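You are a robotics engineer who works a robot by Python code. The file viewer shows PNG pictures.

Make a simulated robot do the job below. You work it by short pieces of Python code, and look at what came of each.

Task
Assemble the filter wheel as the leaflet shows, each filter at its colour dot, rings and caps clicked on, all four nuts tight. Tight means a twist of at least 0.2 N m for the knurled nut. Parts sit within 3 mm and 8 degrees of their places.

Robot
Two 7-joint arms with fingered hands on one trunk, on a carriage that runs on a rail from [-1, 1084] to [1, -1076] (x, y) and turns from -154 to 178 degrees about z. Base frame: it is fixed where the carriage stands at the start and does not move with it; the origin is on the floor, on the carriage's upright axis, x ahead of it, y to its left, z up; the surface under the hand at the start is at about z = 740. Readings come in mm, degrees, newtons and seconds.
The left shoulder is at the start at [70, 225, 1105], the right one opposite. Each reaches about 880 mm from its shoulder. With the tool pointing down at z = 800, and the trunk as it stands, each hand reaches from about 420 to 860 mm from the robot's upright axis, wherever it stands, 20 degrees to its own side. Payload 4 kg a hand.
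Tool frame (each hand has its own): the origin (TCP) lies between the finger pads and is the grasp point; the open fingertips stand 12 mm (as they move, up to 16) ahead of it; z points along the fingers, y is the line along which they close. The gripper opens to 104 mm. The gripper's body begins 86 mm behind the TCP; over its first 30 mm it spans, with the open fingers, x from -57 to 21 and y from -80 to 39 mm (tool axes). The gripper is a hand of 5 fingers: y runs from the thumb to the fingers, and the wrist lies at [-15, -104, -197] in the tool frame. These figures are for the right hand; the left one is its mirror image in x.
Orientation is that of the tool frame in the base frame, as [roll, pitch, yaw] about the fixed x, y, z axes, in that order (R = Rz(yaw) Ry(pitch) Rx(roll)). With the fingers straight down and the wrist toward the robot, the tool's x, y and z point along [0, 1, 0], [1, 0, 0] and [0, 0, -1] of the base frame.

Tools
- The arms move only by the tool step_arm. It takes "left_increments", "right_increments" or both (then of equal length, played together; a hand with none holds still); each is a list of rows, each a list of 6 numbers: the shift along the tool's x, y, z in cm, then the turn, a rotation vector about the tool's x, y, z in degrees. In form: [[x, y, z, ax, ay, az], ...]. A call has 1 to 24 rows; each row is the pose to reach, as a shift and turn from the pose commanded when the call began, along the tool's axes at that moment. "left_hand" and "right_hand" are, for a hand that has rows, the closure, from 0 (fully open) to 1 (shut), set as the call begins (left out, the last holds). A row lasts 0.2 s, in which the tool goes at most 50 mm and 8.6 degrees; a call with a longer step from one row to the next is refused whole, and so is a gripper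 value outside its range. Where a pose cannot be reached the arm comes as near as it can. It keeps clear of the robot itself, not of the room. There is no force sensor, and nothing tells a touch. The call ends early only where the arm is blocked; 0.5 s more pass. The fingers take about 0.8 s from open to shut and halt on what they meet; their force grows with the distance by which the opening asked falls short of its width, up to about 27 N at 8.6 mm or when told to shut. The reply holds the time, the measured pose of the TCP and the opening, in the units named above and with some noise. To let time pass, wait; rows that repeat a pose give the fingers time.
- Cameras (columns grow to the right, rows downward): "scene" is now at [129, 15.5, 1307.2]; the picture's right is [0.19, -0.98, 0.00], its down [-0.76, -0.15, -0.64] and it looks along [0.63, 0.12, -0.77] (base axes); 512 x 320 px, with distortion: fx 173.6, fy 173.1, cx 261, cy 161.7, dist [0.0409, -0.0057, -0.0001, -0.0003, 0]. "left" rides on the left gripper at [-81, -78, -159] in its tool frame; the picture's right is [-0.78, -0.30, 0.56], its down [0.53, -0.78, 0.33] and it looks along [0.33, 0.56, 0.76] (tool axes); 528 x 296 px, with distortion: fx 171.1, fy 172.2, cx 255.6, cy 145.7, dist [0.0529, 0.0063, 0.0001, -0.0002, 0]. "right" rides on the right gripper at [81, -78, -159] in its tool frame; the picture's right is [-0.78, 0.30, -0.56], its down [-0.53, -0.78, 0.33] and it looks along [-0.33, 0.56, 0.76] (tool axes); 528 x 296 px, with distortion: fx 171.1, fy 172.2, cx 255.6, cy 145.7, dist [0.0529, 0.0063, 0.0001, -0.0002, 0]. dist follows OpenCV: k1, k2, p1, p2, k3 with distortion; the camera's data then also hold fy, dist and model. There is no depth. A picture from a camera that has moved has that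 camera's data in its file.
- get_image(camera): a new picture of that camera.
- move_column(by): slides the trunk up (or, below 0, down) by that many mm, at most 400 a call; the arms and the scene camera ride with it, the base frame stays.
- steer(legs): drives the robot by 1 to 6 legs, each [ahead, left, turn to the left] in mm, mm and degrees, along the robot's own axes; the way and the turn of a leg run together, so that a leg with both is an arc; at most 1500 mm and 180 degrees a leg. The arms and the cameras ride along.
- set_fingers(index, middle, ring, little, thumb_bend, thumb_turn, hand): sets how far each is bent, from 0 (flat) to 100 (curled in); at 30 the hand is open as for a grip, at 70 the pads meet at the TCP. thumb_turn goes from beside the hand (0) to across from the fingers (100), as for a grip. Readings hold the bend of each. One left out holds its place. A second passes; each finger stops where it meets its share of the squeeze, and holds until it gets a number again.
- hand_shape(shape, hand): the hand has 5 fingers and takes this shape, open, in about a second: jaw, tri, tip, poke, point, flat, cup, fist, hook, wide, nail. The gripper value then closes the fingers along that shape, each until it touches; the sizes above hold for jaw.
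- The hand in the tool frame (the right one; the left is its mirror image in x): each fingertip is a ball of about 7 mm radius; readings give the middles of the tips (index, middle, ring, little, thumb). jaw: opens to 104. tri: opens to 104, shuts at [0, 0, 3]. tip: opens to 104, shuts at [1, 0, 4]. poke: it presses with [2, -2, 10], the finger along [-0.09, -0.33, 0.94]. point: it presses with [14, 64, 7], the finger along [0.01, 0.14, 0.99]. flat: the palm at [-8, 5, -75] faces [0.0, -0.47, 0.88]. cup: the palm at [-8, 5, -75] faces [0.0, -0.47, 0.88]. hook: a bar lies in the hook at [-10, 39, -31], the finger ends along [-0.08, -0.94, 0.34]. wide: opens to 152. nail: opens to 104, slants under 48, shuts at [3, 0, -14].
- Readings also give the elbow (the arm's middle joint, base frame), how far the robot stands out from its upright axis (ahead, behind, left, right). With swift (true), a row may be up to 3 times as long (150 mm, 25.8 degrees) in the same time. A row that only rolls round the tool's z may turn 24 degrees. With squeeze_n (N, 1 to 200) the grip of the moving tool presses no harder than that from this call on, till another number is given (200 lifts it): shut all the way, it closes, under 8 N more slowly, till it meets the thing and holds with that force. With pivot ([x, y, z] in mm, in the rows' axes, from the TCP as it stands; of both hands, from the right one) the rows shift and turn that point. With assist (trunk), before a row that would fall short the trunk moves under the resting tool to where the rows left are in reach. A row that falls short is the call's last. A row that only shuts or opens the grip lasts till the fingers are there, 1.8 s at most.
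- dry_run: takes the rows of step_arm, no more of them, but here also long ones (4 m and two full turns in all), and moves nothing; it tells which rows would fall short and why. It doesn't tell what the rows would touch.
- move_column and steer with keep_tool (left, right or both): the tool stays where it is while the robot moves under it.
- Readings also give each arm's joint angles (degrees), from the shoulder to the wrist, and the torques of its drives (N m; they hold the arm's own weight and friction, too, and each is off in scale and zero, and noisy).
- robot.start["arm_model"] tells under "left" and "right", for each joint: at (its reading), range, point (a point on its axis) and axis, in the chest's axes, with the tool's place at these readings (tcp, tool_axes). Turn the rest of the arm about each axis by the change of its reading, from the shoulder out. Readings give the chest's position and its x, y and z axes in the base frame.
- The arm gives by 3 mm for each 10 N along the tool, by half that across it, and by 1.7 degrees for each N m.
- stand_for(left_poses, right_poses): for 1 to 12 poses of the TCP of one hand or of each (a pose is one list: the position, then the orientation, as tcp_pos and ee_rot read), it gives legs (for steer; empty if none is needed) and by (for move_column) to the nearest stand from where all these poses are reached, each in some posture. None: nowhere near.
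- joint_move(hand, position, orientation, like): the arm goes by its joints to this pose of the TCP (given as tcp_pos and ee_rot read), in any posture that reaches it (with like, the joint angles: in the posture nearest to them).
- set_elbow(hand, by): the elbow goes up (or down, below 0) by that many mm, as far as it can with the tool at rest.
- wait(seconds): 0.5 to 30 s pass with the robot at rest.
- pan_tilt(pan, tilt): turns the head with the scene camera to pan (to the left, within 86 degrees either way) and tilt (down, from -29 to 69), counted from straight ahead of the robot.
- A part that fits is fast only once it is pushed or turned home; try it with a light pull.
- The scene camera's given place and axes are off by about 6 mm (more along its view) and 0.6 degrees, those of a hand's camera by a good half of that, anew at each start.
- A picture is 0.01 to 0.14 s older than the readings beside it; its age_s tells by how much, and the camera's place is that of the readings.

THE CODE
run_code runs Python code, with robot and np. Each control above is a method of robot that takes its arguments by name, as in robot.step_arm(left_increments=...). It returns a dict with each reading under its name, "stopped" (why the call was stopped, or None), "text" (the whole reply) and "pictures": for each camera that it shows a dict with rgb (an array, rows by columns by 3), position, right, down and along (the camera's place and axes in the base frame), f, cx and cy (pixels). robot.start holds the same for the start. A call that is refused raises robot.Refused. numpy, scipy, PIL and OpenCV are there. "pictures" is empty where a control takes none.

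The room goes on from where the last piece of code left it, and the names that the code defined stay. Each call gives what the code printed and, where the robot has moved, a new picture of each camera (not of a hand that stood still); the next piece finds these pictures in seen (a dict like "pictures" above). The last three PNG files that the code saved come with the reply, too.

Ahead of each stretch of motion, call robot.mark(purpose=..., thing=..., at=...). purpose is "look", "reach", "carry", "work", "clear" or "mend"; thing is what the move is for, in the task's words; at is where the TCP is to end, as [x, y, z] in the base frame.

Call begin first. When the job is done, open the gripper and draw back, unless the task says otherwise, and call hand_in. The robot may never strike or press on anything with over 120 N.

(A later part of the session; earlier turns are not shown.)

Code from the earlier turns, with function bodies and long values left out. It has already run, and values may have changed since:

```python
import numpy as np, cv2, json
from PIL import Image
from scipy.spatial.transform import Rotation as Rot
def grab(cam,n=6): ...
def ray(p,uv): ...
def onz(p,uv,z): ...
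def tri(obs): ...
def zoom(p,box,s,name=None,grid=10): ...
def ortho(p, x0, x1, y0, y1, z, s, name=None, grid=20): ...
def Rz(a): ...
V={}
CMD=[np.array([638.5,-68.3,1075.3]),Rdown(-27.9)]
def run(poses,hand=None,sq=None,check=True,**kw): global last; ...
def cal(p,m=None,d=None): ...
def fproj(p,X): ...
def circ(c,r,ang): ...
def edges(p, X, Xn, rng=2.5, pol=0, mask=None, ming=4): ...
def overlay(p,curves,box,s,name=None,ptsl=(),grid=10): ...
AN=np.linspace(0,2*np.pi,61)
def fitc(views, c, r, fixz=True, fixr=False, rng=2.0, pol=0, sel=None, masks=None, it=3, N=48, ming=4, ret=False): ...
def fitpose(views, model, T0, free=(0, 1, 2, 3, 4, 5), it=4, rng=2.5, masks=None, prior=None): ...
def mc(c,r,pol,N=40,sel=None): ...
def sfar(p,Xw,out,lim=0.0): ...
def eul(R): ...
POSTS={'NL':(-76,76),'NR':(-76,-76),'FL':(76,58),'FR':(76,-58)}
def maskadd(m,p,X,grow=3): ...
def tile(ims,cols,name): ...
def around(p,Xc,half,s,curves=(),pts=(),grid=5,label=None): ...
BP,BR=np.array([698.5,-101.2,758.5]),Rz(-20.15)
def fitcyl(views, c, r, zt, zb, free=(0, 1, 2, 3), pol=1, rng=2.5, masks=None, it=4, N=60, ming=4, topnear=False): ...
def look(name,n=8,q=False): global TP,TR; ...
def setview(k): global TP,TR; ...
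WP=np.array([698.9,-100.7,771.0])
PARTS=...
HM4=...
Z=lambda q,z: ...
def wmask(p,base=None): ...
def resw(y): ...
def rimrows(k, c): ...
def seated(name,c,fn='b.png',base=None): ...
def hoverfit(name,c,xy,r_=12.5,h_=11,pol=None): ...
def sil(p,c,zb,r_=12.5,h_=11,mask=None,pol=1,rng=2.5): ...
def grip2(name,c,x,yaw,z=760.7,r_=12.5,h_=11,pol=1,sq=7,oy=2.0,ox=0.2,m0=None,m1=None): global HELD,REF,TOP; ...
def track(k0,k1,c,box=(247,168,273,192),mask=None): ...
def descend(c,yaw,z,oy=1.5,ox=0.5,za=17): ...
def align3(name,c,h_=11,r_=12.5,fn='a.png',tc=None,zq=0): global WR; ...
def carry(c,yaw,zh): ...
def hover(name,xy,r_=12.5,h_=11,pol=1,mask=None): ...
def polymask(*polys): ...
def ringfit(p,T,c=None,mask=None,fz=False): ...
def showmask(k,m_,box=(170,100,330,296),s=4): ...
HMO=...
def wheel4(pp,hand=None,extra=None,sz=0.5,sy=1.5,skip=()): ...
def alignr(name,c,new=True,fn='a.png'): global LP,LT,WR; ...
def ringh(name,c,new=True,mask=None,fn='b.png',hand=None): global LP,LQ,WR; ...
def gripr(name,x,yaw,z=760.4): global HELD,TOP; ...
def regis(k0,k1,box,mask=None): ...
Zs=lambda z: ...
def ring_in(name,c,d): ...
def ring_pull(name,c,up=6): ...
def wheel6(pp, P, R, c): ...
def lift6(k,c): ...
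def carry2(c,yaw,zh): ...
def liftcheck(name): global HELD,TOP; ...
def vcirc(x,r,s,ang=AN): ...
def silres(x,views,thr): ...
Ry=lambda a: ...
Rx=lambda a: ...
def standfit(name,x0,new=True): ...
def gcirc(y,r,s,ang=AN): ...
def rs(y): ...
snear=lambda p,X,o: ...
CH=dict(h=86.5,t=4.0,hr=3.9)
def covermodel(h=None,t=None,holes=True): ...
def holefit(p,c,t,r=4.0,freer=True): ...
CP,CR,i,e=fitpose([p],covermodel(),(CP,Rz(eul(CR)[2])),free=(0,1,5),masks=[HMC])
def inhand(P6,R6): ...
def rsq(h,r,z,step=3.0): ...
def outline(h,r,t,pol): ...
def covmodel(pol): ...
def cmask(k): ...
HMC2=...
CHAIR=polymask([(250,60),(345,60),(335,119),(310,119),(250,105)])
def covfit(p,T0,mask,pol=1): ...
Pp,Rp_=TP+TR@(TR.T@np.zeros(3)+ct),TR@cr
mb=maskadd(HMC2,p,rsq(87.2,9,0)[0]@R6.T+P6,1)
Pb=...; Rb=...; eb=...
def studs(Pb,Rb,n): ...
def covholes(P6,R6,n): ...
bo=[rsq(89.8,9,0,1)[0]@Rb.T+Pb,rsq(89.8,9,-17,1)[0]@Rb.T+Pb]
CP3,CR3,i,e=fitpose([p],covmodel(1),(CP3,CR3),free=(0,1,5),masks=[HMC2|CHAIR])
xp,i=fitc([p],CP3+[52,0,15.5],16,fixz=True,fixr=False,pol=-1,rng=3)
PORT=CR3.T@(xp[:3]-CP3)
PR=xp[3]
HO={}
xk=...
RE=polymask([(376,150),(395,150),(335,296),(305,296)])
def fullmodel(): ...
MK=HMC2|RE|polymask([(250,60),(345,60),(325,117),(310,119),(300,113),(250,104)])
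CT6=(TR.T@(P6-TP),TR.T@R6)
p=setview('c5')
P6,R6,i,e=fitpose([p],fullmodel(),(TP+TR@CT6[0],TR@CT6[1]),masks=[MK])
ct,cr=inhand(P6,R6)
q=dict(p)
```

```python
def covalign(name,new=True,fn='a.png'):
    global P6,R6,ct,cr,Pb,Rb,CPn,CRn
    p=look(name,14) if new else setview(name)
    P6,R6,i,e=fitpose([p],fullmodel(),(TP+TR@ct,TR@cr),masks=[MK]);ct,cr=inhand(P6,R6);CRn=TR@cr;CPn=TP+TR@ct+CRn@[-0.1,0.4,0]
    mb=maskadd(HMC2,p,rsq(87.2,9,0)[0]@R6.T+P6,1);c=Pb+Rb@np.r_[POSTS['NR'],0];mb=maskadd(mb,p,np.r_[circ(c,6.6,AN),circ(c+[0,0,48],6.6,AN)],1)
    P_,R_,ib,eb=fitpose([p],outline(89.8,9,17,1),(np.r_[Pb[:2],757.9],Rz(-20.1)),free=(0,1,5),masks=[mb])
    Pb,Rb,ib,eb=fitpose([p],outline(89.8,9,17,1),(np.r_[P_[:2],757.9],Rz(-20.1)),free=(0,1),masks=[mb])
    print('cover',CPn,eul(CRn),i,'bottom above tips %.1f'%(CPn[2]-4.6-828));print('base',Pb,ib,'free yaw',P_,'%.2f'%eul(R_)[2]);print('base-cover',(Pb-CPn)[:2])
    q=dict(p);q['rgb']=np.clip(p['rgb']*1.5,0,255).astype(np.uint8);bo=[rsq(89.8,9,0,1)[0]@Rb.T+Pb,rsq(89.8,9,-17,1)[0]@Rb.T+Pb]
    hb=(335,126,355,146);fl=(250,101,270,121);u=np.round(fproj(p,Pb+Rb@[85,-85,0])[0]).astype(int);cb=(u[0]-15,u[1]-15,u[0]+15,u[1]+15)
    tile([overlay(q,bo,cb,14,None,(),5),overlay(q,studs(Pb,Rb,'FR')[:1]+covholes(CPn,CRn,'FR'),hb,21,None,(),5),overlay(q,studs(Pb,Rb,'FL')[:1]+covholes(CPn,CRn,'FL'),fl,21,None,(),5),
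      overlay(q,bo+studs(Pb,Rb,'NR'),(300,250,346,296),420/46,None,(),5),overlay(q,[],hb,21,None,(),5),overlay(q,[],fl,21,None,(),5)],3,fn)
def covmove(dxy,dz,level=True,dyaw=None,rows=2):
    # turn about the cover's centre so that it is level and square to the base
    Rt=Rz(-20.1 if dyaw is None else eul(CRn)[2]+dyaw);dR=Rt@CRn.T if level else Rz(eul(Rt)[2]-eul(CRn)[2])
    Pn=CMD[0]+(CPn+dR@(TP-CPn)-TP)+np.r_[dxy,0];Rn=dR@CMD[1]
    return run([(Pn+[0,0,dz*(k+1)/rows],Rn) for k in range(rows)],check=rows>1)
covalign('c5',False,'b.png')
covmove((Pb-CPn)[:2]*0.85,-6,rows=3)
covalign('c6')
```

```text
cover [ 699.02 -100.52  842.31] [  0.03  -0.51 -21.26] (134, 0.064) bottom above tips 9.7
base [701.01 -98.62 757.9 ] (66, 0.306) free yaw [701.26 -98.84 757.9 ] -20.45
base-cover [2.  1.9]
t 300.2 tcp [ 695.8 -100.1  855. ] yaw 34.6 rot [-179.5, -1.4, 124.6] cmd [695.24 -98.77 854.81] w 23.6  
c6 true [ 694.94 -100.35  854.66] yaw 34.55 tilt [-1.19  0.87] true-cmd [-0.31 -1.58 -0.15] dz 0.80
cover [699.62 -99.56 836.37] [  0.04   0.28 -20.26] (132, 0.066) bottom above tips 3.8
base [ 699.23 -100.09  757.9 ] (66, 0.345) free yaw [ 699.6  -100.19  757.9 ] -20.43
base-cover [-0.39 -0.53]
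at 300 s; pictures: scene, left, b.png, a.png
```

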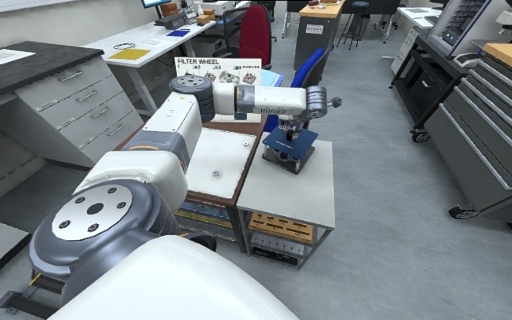

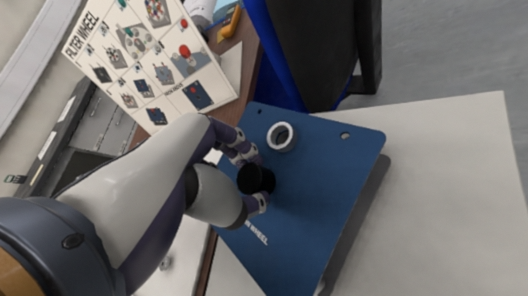

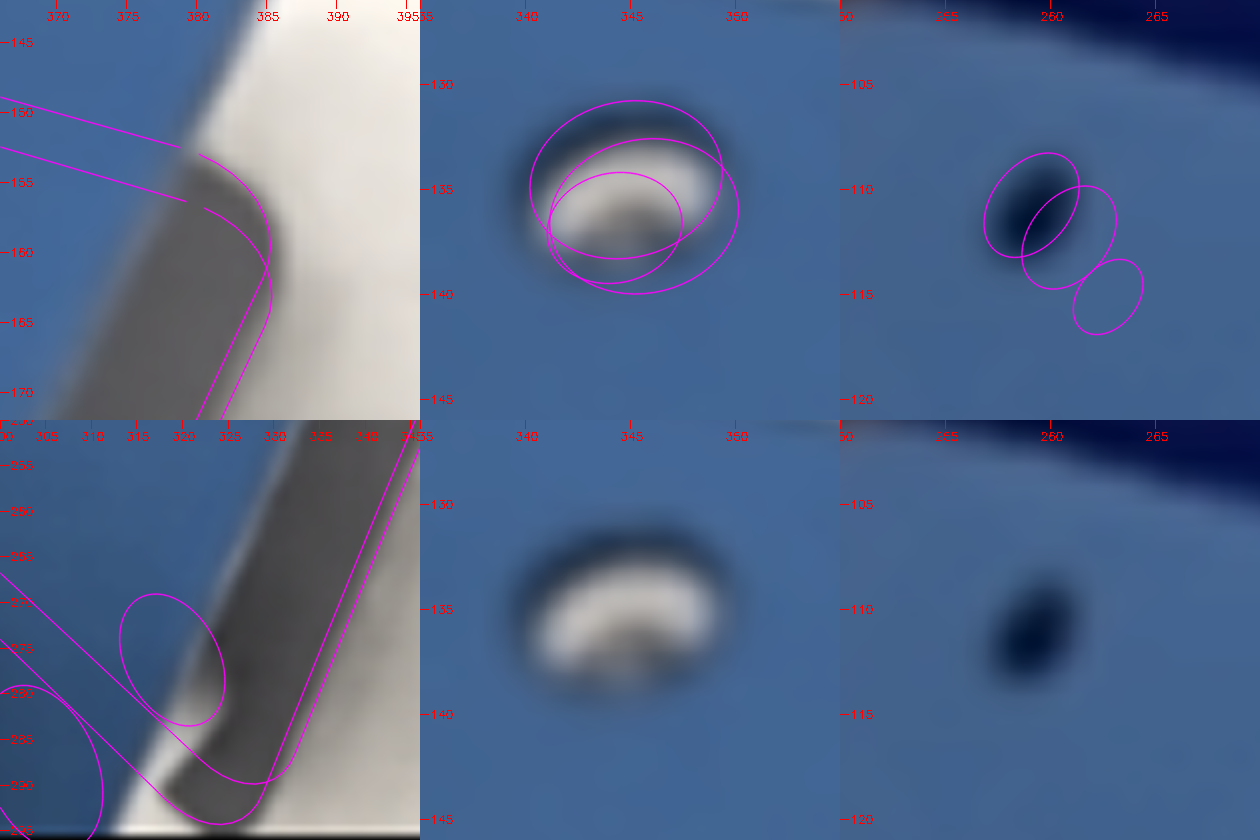

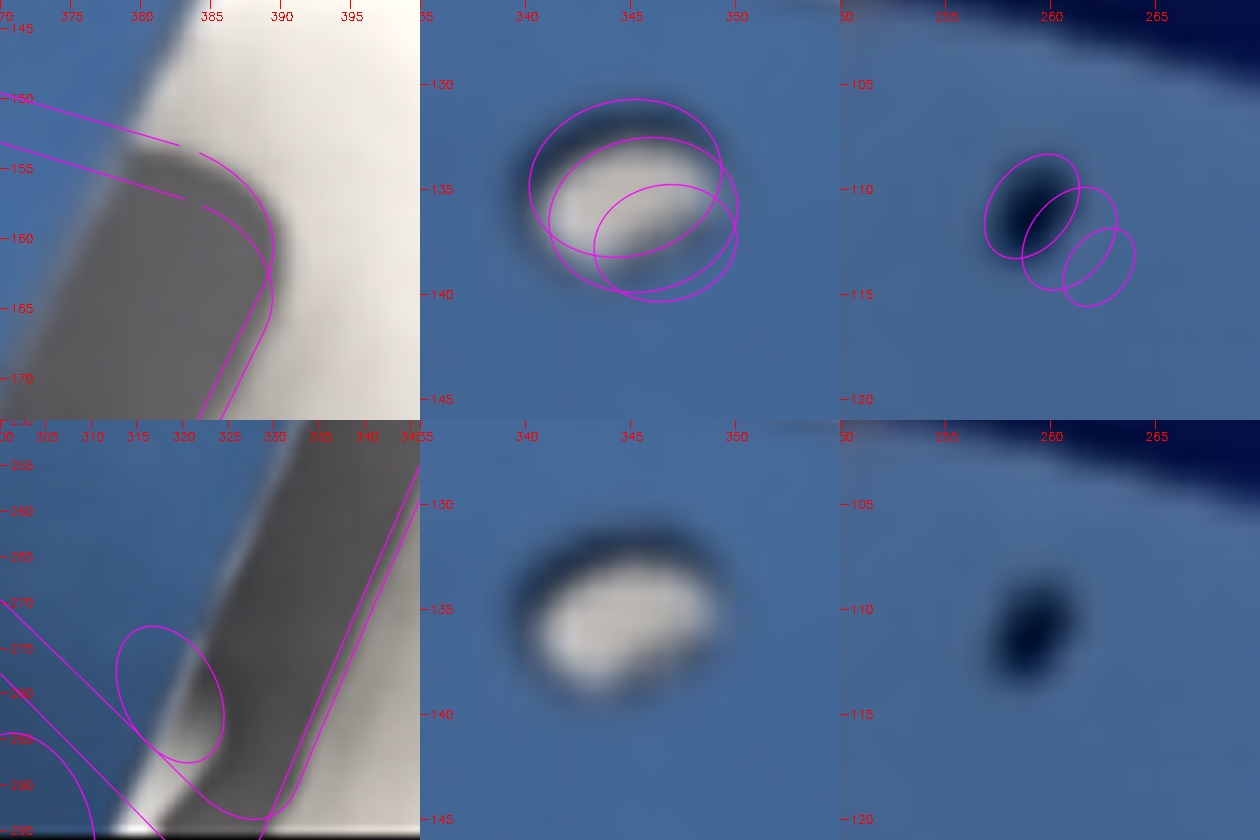

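```python
ims=[]
for k,n_ in [('r7m','FR'),('r3m','FR'),('r3m','FL'),('r6m','NR'),('r2g','NR'),('r5m','NR')]:
    pp=cal(V[k]);mk=maskadd(wmask(pp,HMO),pp,np.r_[circ(WP,72,AN),circ(WP-[0,0,10],72,AN)],2)
    P_,R_,ib,eb=fitpose([pp],outline(89.8,9,17,1),(BP,BR),free=(0,1,2,5),masks=[mk]);c=P_+R_@np.r_[POSTS[n_],0];z0=P_[2]-757.9
    ims.append(around(pp,np.r_[c[:2],818+z0],26,9,[circ((c[0],c[1],828+z0),2.9,AN),circ((c[0],c[1],806.5+z0),6.6,AN)],label=k+n_))
tile(ims,3,'a.png')
p=setview('c6');mb=maskadd(HMC2,p,rsq(87.2,9,0)[0]@R6.T+P6,1)
for z in (0,-17):
    a=np.c_[np.linspace(-70,78,16),np.full(16,-89.8),np.full(16,z)];X=a@Rz(-20.43).T+[699.6,-100.19,757.9]
    e,n,ok=edges(p,X,X+Rz(-20.43)@[0,-1,0],2.5,1,mb);print(z,np.round(((e-fproj(p,X))*n).sum(1),2))
```

```text
0 [1.84 1.17 1.09 1.31 1.04 1.73 1.7  1.56 1.61 2.09 1.04 1.97 1.31 1.1  0.65 0.96]
-17 [-0.23 -0.03  0.11 -0.32 -0.14  0.2   0.34  0.07  0.26  0.58 -0.36  0.5  -0.84 -0.32 -1.02 -0.41]
at 300 s; pictures: a.png
```

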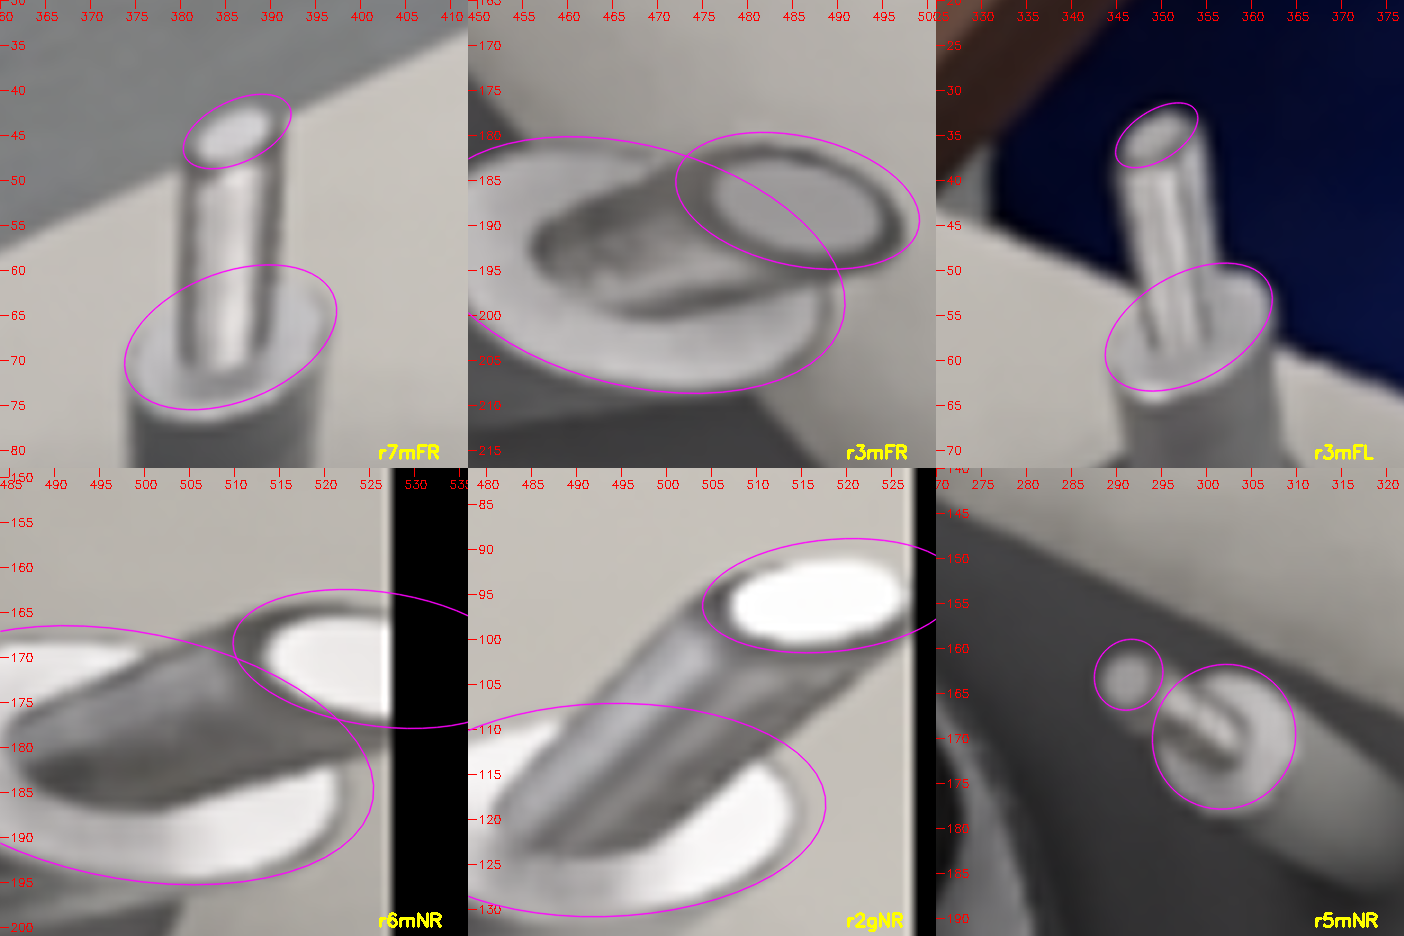

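```python
def direct(name,Pb0):
    p=setview(name)
    # far edge of the base beside its FR corner
    a=np.c_[np.full(7,89.8),np.linspace(-81,-77,7),np.zeros(7)];R_=Rz(-20.2);X=a@R_.T+Pb0
    e,n,ok=edges(p,X,X+R_@[1,0,0],3,1,None);Q=np.array([onz(p,u,Pb0[2]) for u in e]);print(name,'far edge offset',np.round(((Q-Pb0)@R_)[:,0]-89.8,2))
    a=np.c_[np.linspace(-70,70,15),np.full(15,-89.8),np.full(15,-17)];X=a@R_.T+Pb0
    e,n,ok=edges(p,X,X+R_@[0,-1,0],3,1,None);Q=np.array([onz(p,u,Pb0[2]-17) for u in e]);print('  right edge offset',np.round(((Q-Pb0)@R_)[:,1]+89.8,1))
    c=Pb0+R_@[76,-58,0];ang=np.radians(np.linspace(-20,70,19));X=circ((c[0],c[1],827.1),3,ang)
    e,n,ok=edges(p,X,circ((c[0],c[1],827.1),4,ang),2.5,1,None);Q=np.array([onz(p,u,827.1) for u in e]);print('  stud rim radius',np.round(np.linalg.norm((Q-c)[:,:2],axis=1),1))
    return c
direct('c5',np.array([701.1,-98.7,757.9]));c=direct('c6',np.array([699.3,-100.1,757.9]))
print('hole FR',CPn+CRn@[76,-58,0],'stud',c)
a=ortho(cal(V['c5']),742,762,-190,-170,827.1,25,None,5);b=ortho(cal(V['c6']),742,762,-190,-170,827.1,25,None,5);tile([a,b],2,'a.png')
```

```text
c5 far edge offset [-0.76 -0.69  3.43  1.12  1.46  3.83  3.84]
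  right edge offset [ 0.2  0.1  0.2 -0.  -0.1 -0.2  0.1 -0.2 -0.1 -0.3 -0.3 -0.3  0.4  0.4  0.1]
  stud rim radius [1.9 1.9 1.8 1.8 1.8 1.7 1.7 1.6 1.6 1.5 1.5 1.5 1.5 1.5 1.5 1.6 1.6 1.7 1.7]
c6 far edge offset [-0.38 -0.42 -0.59 -0.77 -0.9  -0.91 -0.69]
  right edge offset [ 0.5  0.3  0.1  0.5  0.1 -0.  -0.1 -0.1 -0.4 -0.2  0.2 -0.7 -0.   0.2  0.4]
  stud rim radius [1.8 1.8 1.8 1.7 1.6 1.5 1.5 1.5 1.6 1.6 1.6 1.6 1.6 1.7 1.7 1.8 1.8 1.9 2. ]
hole FR [ 750.84 -180.29  835.96] stud [ 750.6  -180.78  757.9 ]
at 300 s; pictures: a.png
```

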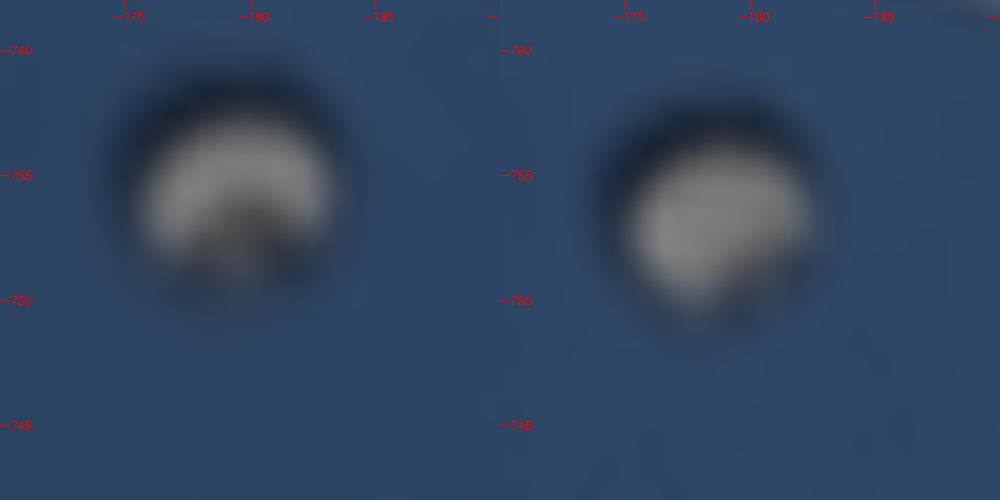

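```python
p=setview('c6');Pb=np.array([698.7,-100.0,757.9])
dR=Rot.from_rotvec(np.radians([0,-0.15,-0.05])).as_matrix();Pn=CMD[0]+(CPn+dR@(TP-CPn)-TP)+[-0.95,-0.65,0];Rn=dR@CMD[1]
run([(Pn+[0,0,-dz],Rn) for dz in (0.8,2.2,3.8,5.4,7)])
covalign('c7')
```

```text
t 301.5 tcp [694.6 -99.4 848.3] yaw 34.6 rot [-179.5, -1.3, 124.6] cmd [694.25 -99.41 847.79] w 23.6  
c7 true [ 694.08 -100.24  848.26] yaw 34.51 tilt [-1.16  0.92] true-cmd [-0.17 -0.82  0.46] dz 0.10
cover [698.75 -99.53 830.04] [  0.01   0.08 -20.41] (127, 0.074) bottom above tips -2.6
base [699.47 -98.88 757.9 ] (65, 0.431) free yaw [699.64 -99.07 757.9 ] -20.48
base-cover [0.72 0.66]
at 301 s; pictures: scene, left, a.png
```

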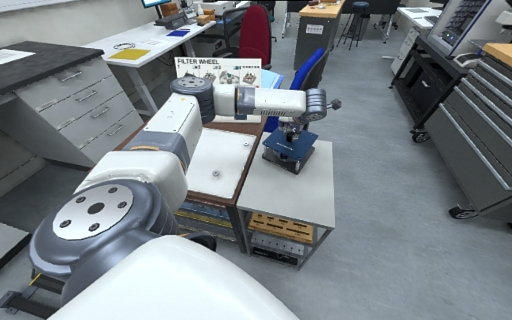

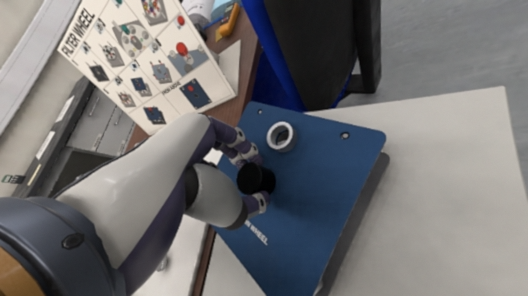

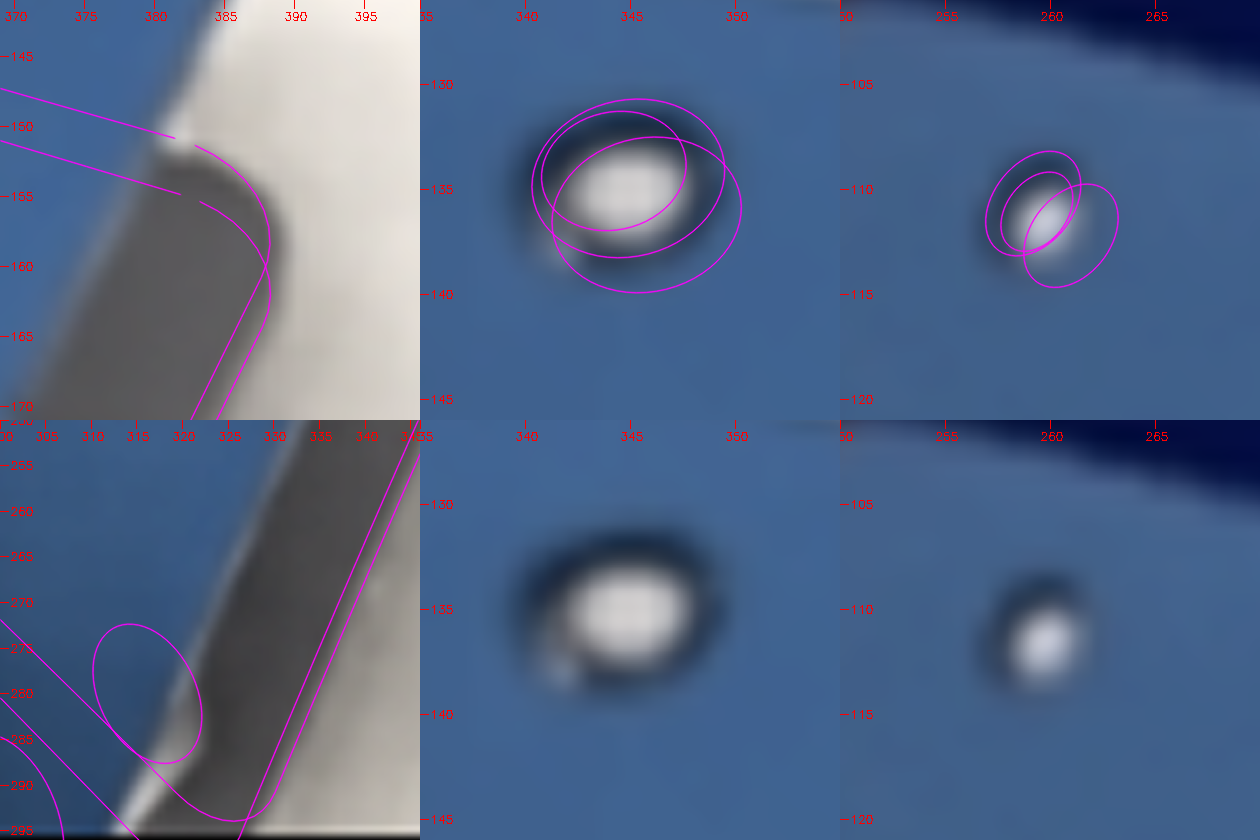

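```python
s=CMD[0].copy();R_=CMD[1]
run([(s+[0,0,-2.5*k],R_) for k in (1,2,3)])
p=look('c8',10);P6,R6,i,e=fitpose([p],fullmodel(),(TP+TR@ct,TR@cr),masks=[MK]);c0=ct.copy();ct,cr=inhand(P6,R6);CRn=TR@cr;CPn=TP+TR@ct;print(CPn,eul(CRn),ct-c0,i)
if abs(eul(CRn)[0])<0.8 and abs(eul(CRn)[1])<0.8 and abs(ct[2]-c0[2])<0.6 and TP[2]-CMD[0][2]<1.5:
    s=CMD[0].copy();L=CPn[2]-4.6-806.5+1.2
    run([(s+[0,0,-L*f],R_) for f in (0.27,0.54,0.78,0.92,1)])
    p=look('c9',12);P6,R6,i,e=fitpose([p],fullmodel(),(TP+TR@ct,TR@cr),masks=[MK]);c0=ct.copy();ct,cr=inhand(P6,R6);CRn=TR@cr;CPn=TP+TR@ct;print(CPn,eul(CRn),ct-c0,i)
S=grab('scene',10);tile([zoom(p,(230,90,410,296),4),zoom(S,(255,110,330,185),11)],2,'a.png')
```

```text
t 302.7 tcp [ 695.4 -100.   840.5] yaw 34.6 rot [-179.5, -1.4, 124.6] cmd [694.25 -99.41 840.29] w 23.6  
c8 true [694.4  -99.8  840.28] yaw 34.46 tilt [-1.19  0.83] true-cmd [ 0.16 -0.38 -0.01] dz 0.51
[699.1  -99.54 821.89] [ -0.24   0.2  -20.18] [-0.06  0.06  0.17] (117, 0.061)
t 304.0 tcp [694.7 -99.2 829.2] yaw 34.6 rot [-179.5, -1.3, 124.6] cmd [694.25 -99.41 828.3 ] w 23.6  
c9 true [693.42 -99.54 828.84] yaw 34.55 tilt [-1.2   0.84] true-cmd [-0.83 -0.12  0.53] dz 0.85
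[698.08 -99.25 810.45] [ -0.16   0.19 -20.19] [ 0.04 -0.03  0.  ] (121, 0.07)
at 304 s; pictures: scene, left, a.png
```

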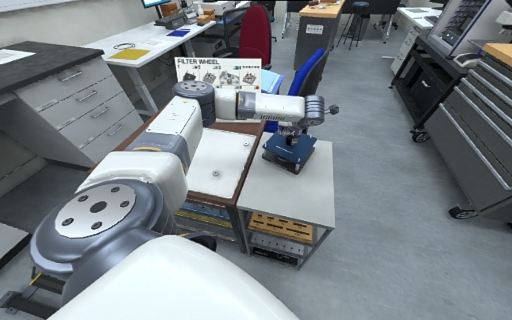

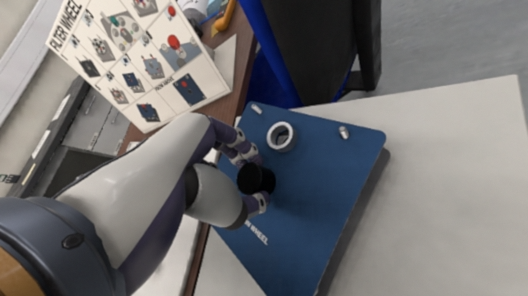

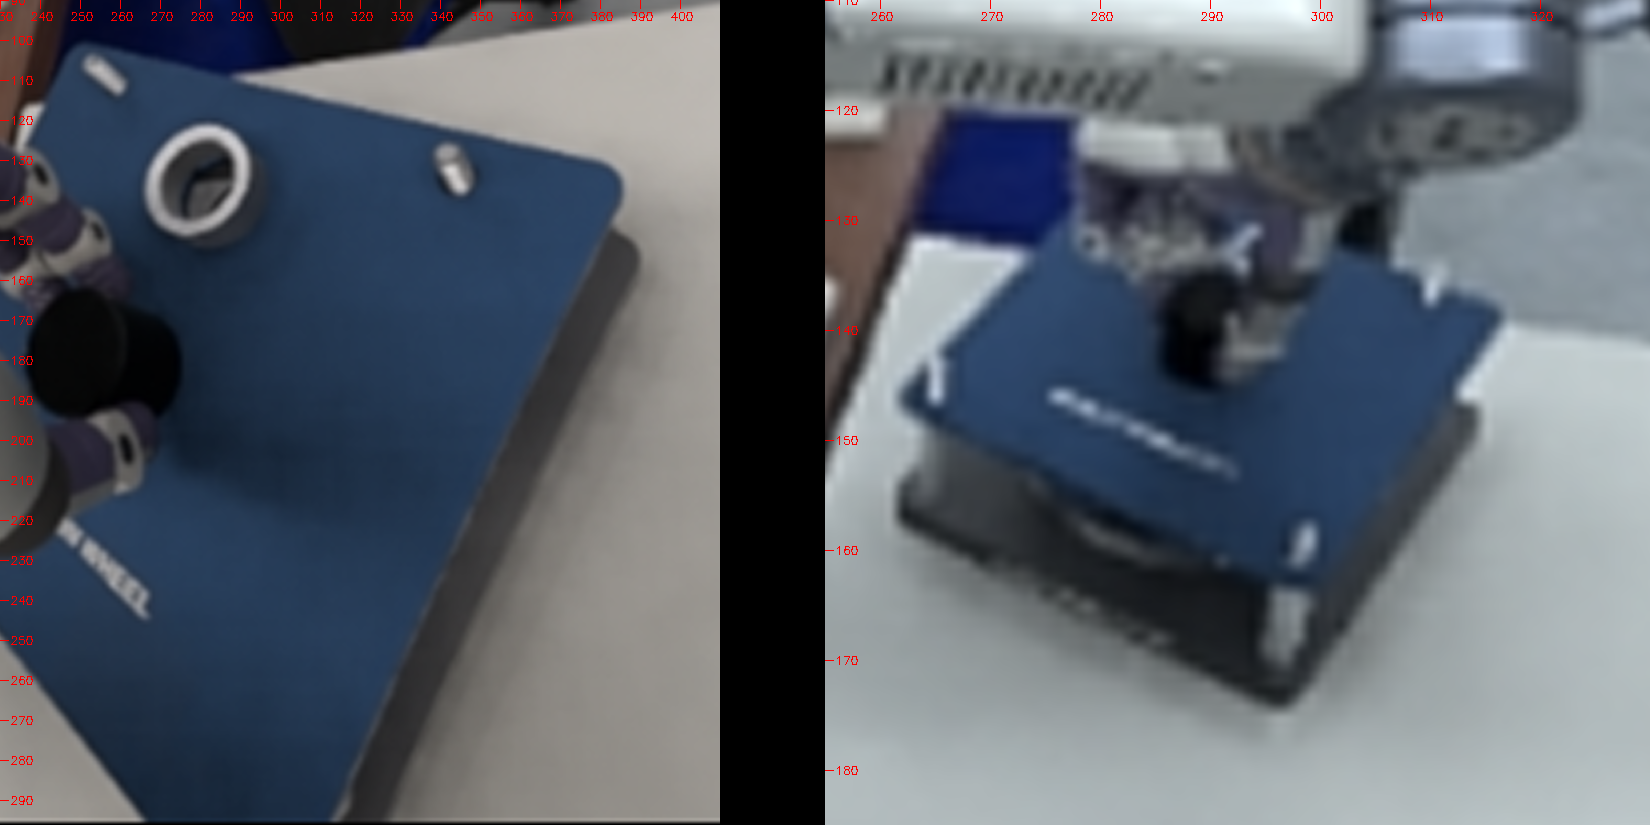

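```python
ims=[]
for k,n_ in [('r4b','nut2'),('s4','nut2'),('s5','nut2'),('r4','nut1'),('s4','nut1'),('R1','nut3'),('r6','nut3'),('r6','nut4')]:
    pp=cal(V[k]);c=np.r_[PARTS[n_],752];ims.append(around(pp,c,30 if k=='r4' else 22,7 if k=='r4' else 9.5,label=k+n_))
tile(ims,4,'a.png')
NUT={}
for n_,ks in [('nut2',['s5','r4b','r4','s4']),('nut1',['s5','s3','r4']),('nut3',['R1','r6','r6b']),('nut4',['r6','r6b'])]:
    for k in ks:
        pp=cal(V[k]);x,i,e=fitcyl([pp],PARTS[n_],12,759,745,free=(0,1,2,3),pol=0,masks=[HM4],rng=2.5,N=90,ming=4);print(n_,k,x,i)
```

```text
nut2 s5 [509.86 164.92  11.13 764.27 745.  ] (79, 0.13)
nut2 r4b [508.81 166.85  10.35 774.24 745.  ] (71, 0.29)
nut2 r4 [508.01 166.19  10.63 773.02 745.  ] (76, 0.25)
nut2 s4 [506.96 166.31  11.59 759.52 745.  ] (86, 0.11)
nut1 s5 [703.26 101.91   9.47 762.87 745.  ] (66, 0.15)
nut1 s3 [702.9  101.3   12.44 758.87 745.  ] (62, 0.08)
nut1 r4 [706.08 102.04  12.68 752.39 745.  ] (59, 0.15)
nut3 R1 [446.34 366.33  12.6  759.61 745.  ] (77, 0.1)
nut3 r6 [444.53 363.19  12.28 762.03 745.  ] (77, 0.23)
nut3 r6b [444.77 363.8   12.69 759.17 745.  ] (67, 0.25)
nut4 r6 [528.85 422.99  12.89 757.42 745.  ] (78, 0.1)
nut4 r6b [527.81 422.34  12.43 758.01 745.  ] (60, 0.12)
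at 304 s; pictures: a.png
```

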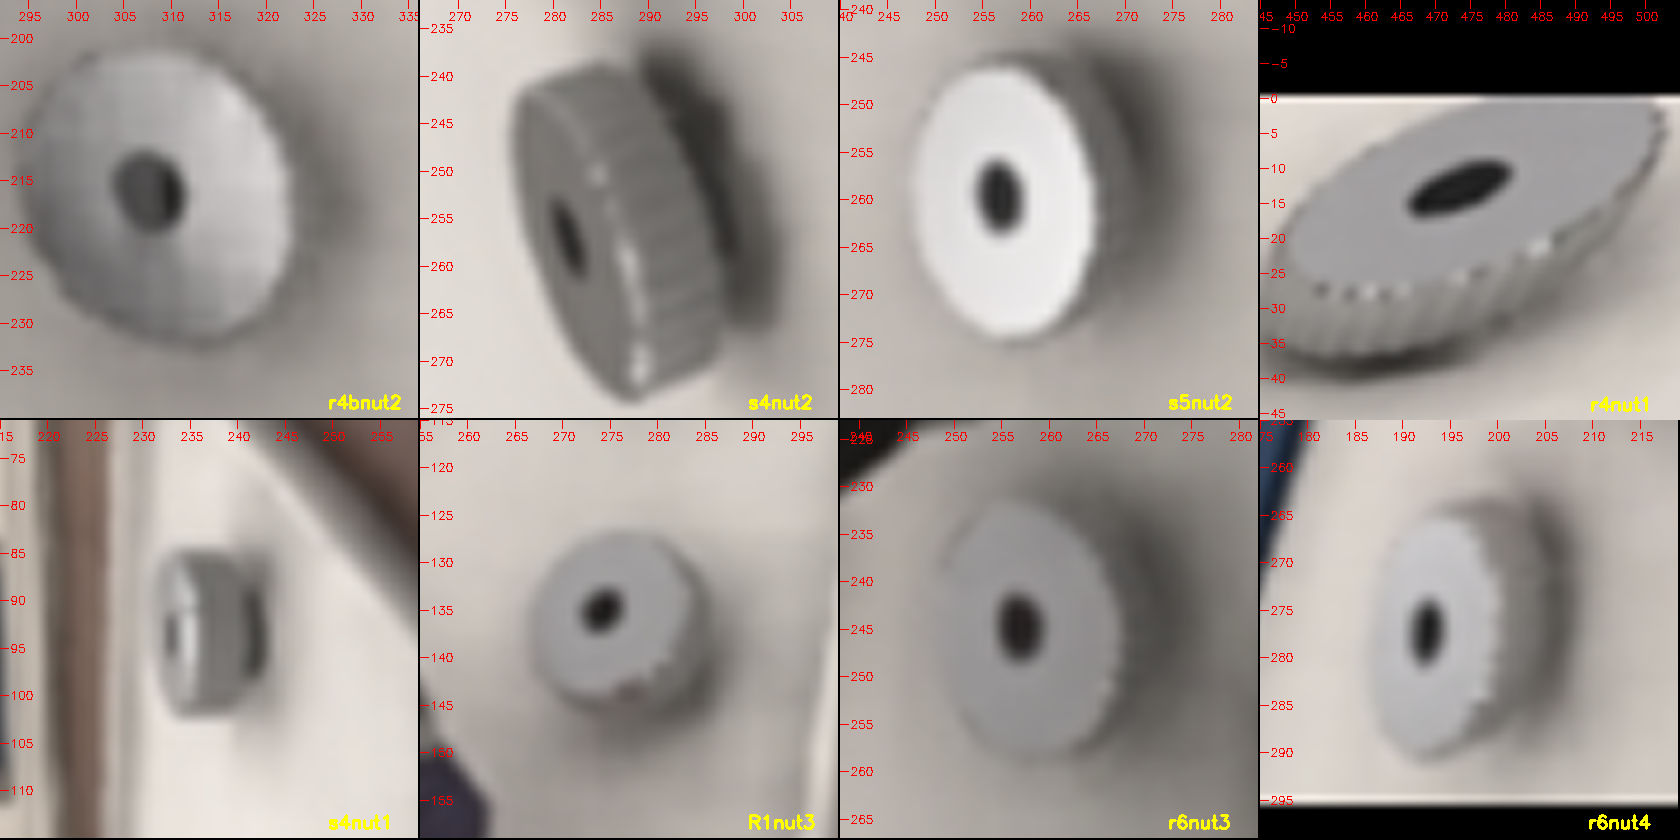

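```python
def blob(p,u,rad=7):
    u=np.array(u,float)
    for it in range(3):
        x0,y0=np.round(u).astype(int);g=p['rgb'][y0-rad:y0+rad+1,x0-rad:x0+rad+1].astype(float).mean(2);yy,xx=np.mgrid[-rad:rad+1,-rad:rad+1]
        m_=xx**2+yy**2<=rad**2;lo=g[m_].min();ring=(xx**2+yy**2>(rad*0.55)**2)&(xx**2+yy**2<=(rad*0.8)**2);hi=np.median(g[ring])
        w=np.clip((hi*0.85-g)/(hi*0.85-lo)*1.4,0,1)*(xx**2+yy**2<=(rad*0.8)**2);u=np.array([x0+(w*xx).sum()/w.sum(),y0+(w*yy).sum()/w.sum()])
    return u
for n_,c,ks in [('nut2',(507.5,166.5),['s5','r4b','r4','s4','s3','r6','r6b','r7b']),('nut1',(703,101.3),['s5','s3','r4','s1','r7b','r1','r3c']),('nut3',(446,365),['R1','Rb','r6','r6b']),('nut4',(528,423),['r6','r6b','r3c','r4c'])]:
    ob=[]
    for k in ks:
        pp=cal(V[k]);u=fproj(pp,np.r_[c,759])[0]
        try: ob.append((pp,blob(pp,u,7 if k in('s5','r4b','r4','s4','r6','r6b') else 5)))
        except Exception as e_: print('skip',k)
    X,res=tri(ob);print(n_,X,np.round([np.linalg.norm(r) for r in res],1))
pp=cal(V['s4']);u=blob(pp,(281.5,257));c=onz(pp,u,759);print(c)
q=dict(pp);q['rgb']=np.clip(pp['rgb']*1.4,0,255).astype(np.uint8)
tile([around(q,c-[0,0,7],24,12,[circ(c,12,AN),circ(c-[0,0,9],12,AN),circ(c-[0,0,14],8,AN),circ(c,3.3,AN)]),around(q,c-[0,0,7],24,12)],2,'a.png')
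```

```text
nut2 [508.25 168.11 760.1 ] [2.  2.8 2.1 1.8 4.  1.1 1.  0.1]
nut1 [702.75 101.35 759.31] [1.3 0.2 4.2 0.9 0.6 0.5 0.6]
nut3 [447.84 364.49 757.68] [0.4 0.3 0.1 0.1]
nut4 [530.46 423.73 752.19] [3.5 4.1 1.2 2.1]
[507.28 168.15 759.  ]
at 304 s; pictures: a.png
```

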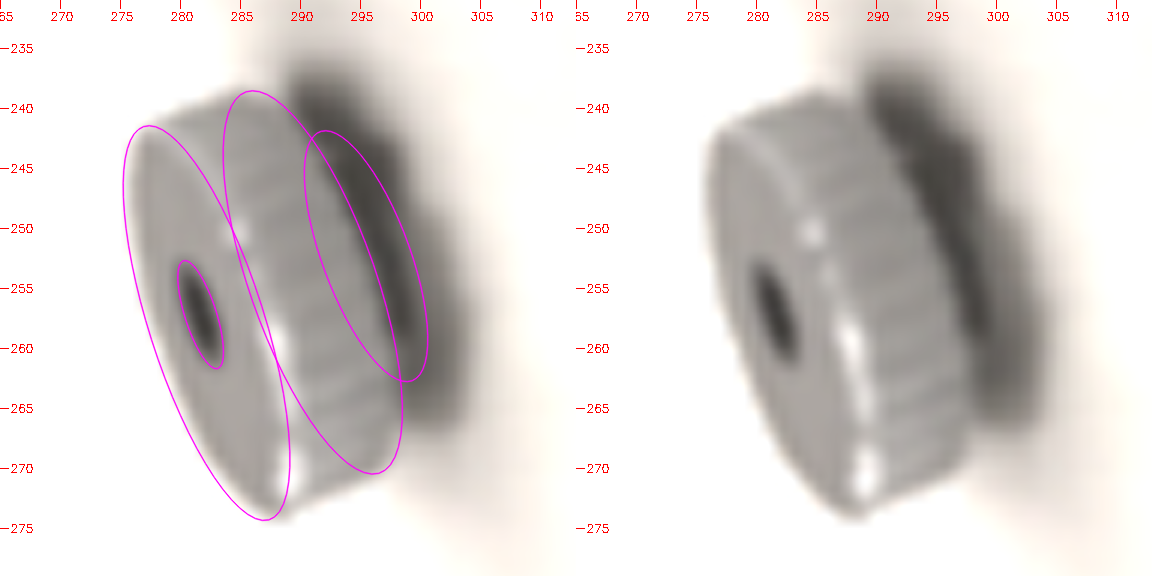

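```python
S=grab('scene',10)
for u in [(262,132),(333,141),(334,228),(238,208)]:print(u,onz(S,np.array(u,float),741))
ims=[zoom(S,(230,20,370,160),4,None,20)]+[zoom(cal(V[k]),(0,0,400,296),1.9,None,40) for k in ['r2','s1','r2f']]
tile(ims,2,'a.png')
for k in ['r2','s1','r2f','c5','r6c']:print(k,cal(V[k])['position'])
```

```text
(262, 132) [829.03  58.6  741.  ]
(333, 141) [ 844.49 -298.71  741.  ]
(334, 228) [ 398.81 -291.1   741.  ]
(238, 208) [388.16  37.8  741.  ]
r2 [343.33  86.73 933.43]
s1 [384.79  51.6  958.89]
r2f [626.05 -75.32 946.56]
c5 [ 679.11 -211.1  1012.25]
r6c [ 637.97 -112.89  946.46]
at 304 s; pictures: a.png
```

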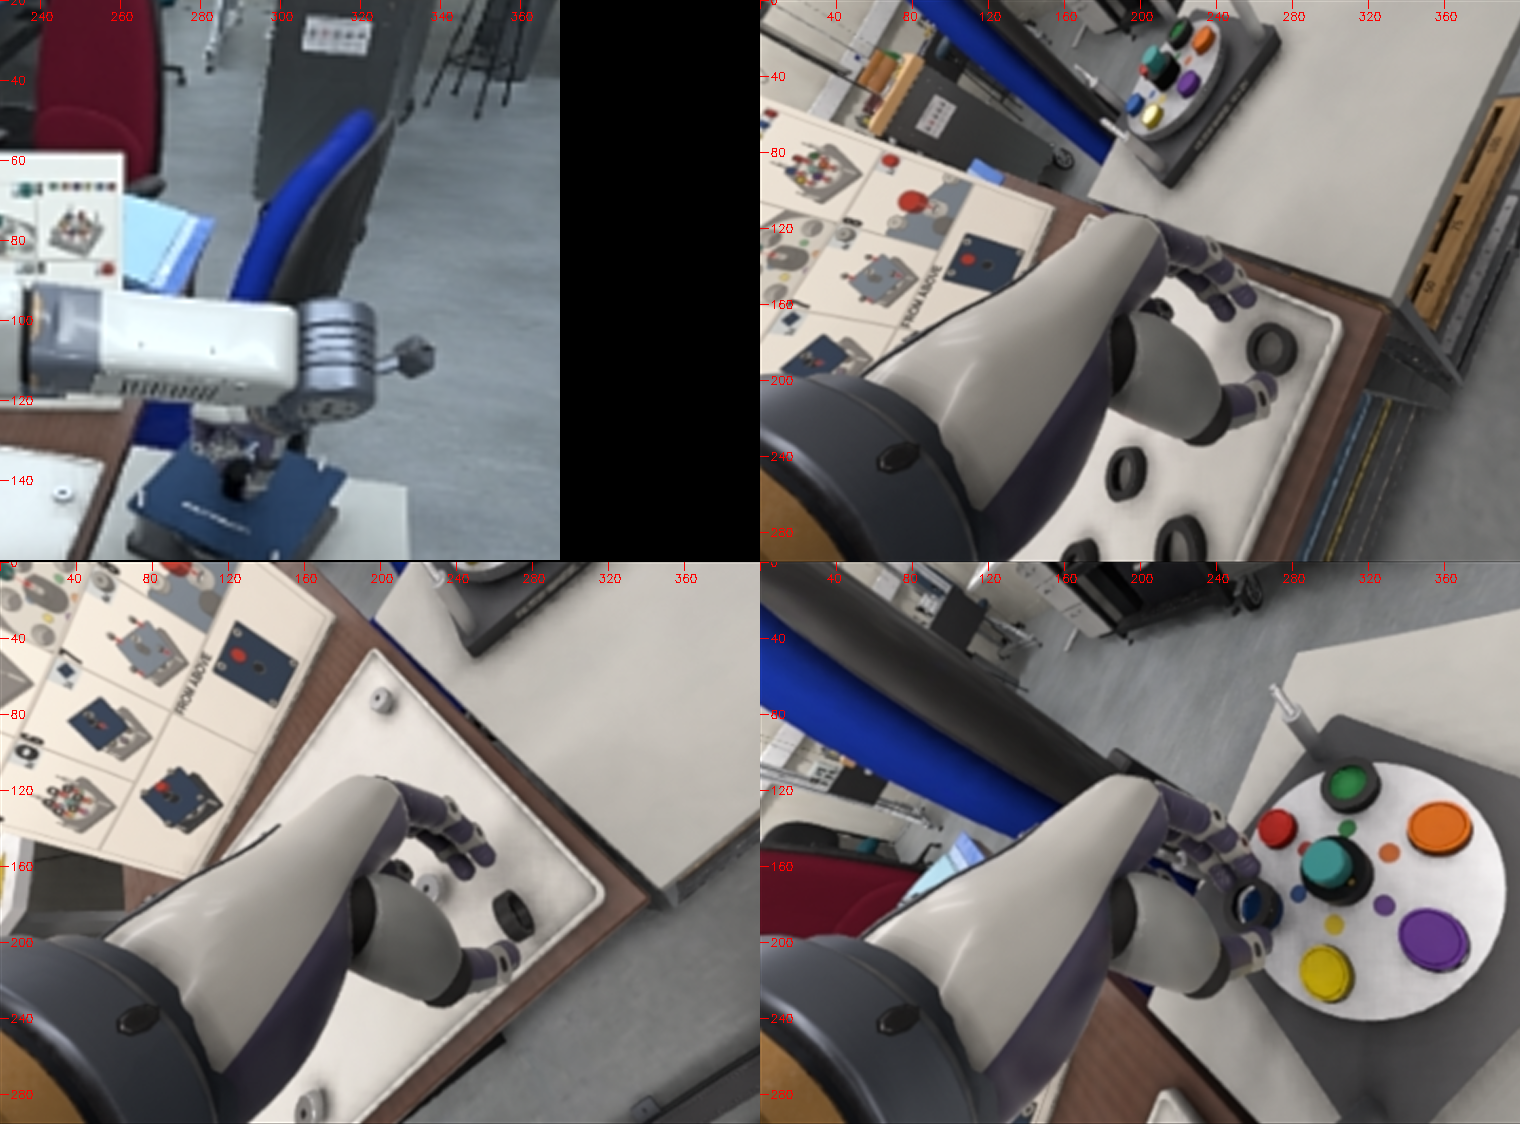

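```python
def plane(p,a,b):
    r1=ray(p,np.array(a,float));r2=ray(p,np.array(b,float));r1=r1[1] if isinstance(r1,tuple) else r1;r2=r2[1] if isinstance(r2,tuple) else r2
    n=np.cross(np.ravel(r1),np.ravel(r2));n/=np.linalg.norm(n);return n,n@p['position']
A=plane(cal(V['r2f']),(2,24),(158,128));B=plane(cal(V['c5']),(264,10),(288,75));C_=plane(cal(V['r2']),(100,3),(178,76))
for z in (800,850,900,950):
    print(z,[np.round(np.linalg.solve(np.array([a[0][:2],b[0][:2]]),[a[1]-a[0][2]*z,b[1]-b[0][2]*z])) for a,b in ((A,B),(B,C_),(A,C_))])
Image.fromarray(zoom(cal(V['c5']),(200,0,400,130),4,None,20)).save('a.png')
```

```text
800 [array([917., -69.]), array([936., -60.]), array([992., -75.])]
850 [array([911., -79.]), array([937., -68.]), array([1011.,  -89.])]
900 [array([906., -90.]), array([938., -76.]), array([1031., -102.])]
950 [array([ 901., -101.]), array([940., -84.]), array([1050., -115.])]
at 304 s; pictures: a.png
```

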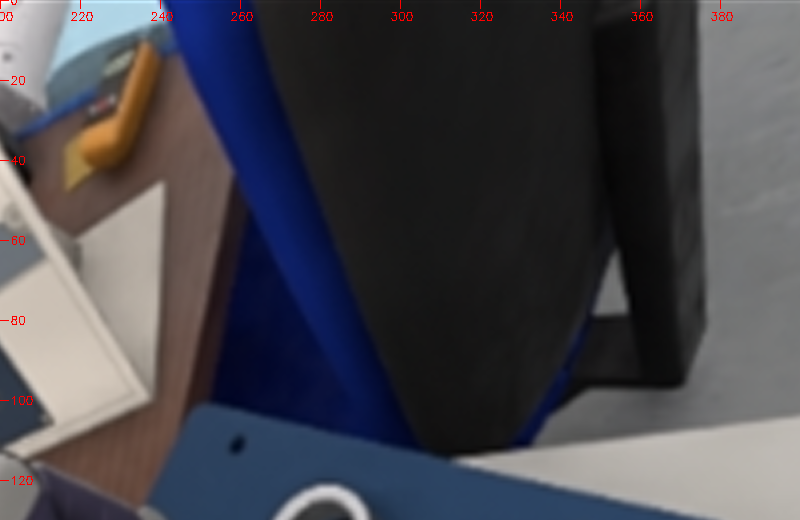

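```python
def crop(k,box,s,rot=0):
    pp=cal(V[k]);im=zoom(pp,box,s,None,0);return np.array(Image.fromarray(im).rotate(rot,Image.BICUBIC,expand=False))
tile([crop('c9',(150,55,230,135),8,-45),crop('r7m',(130,65,210,145),8,-45),crop('c9',(100,40,180,120),8,-45),crop('r7m',(50,85,130,165),8,-45),crop('s4',(150,60,230,140),8,-90),crop('M5',(120,60,200,140),8,-45)],3,'a.png')
```

```text
at 304 s; pictures: a.png
```

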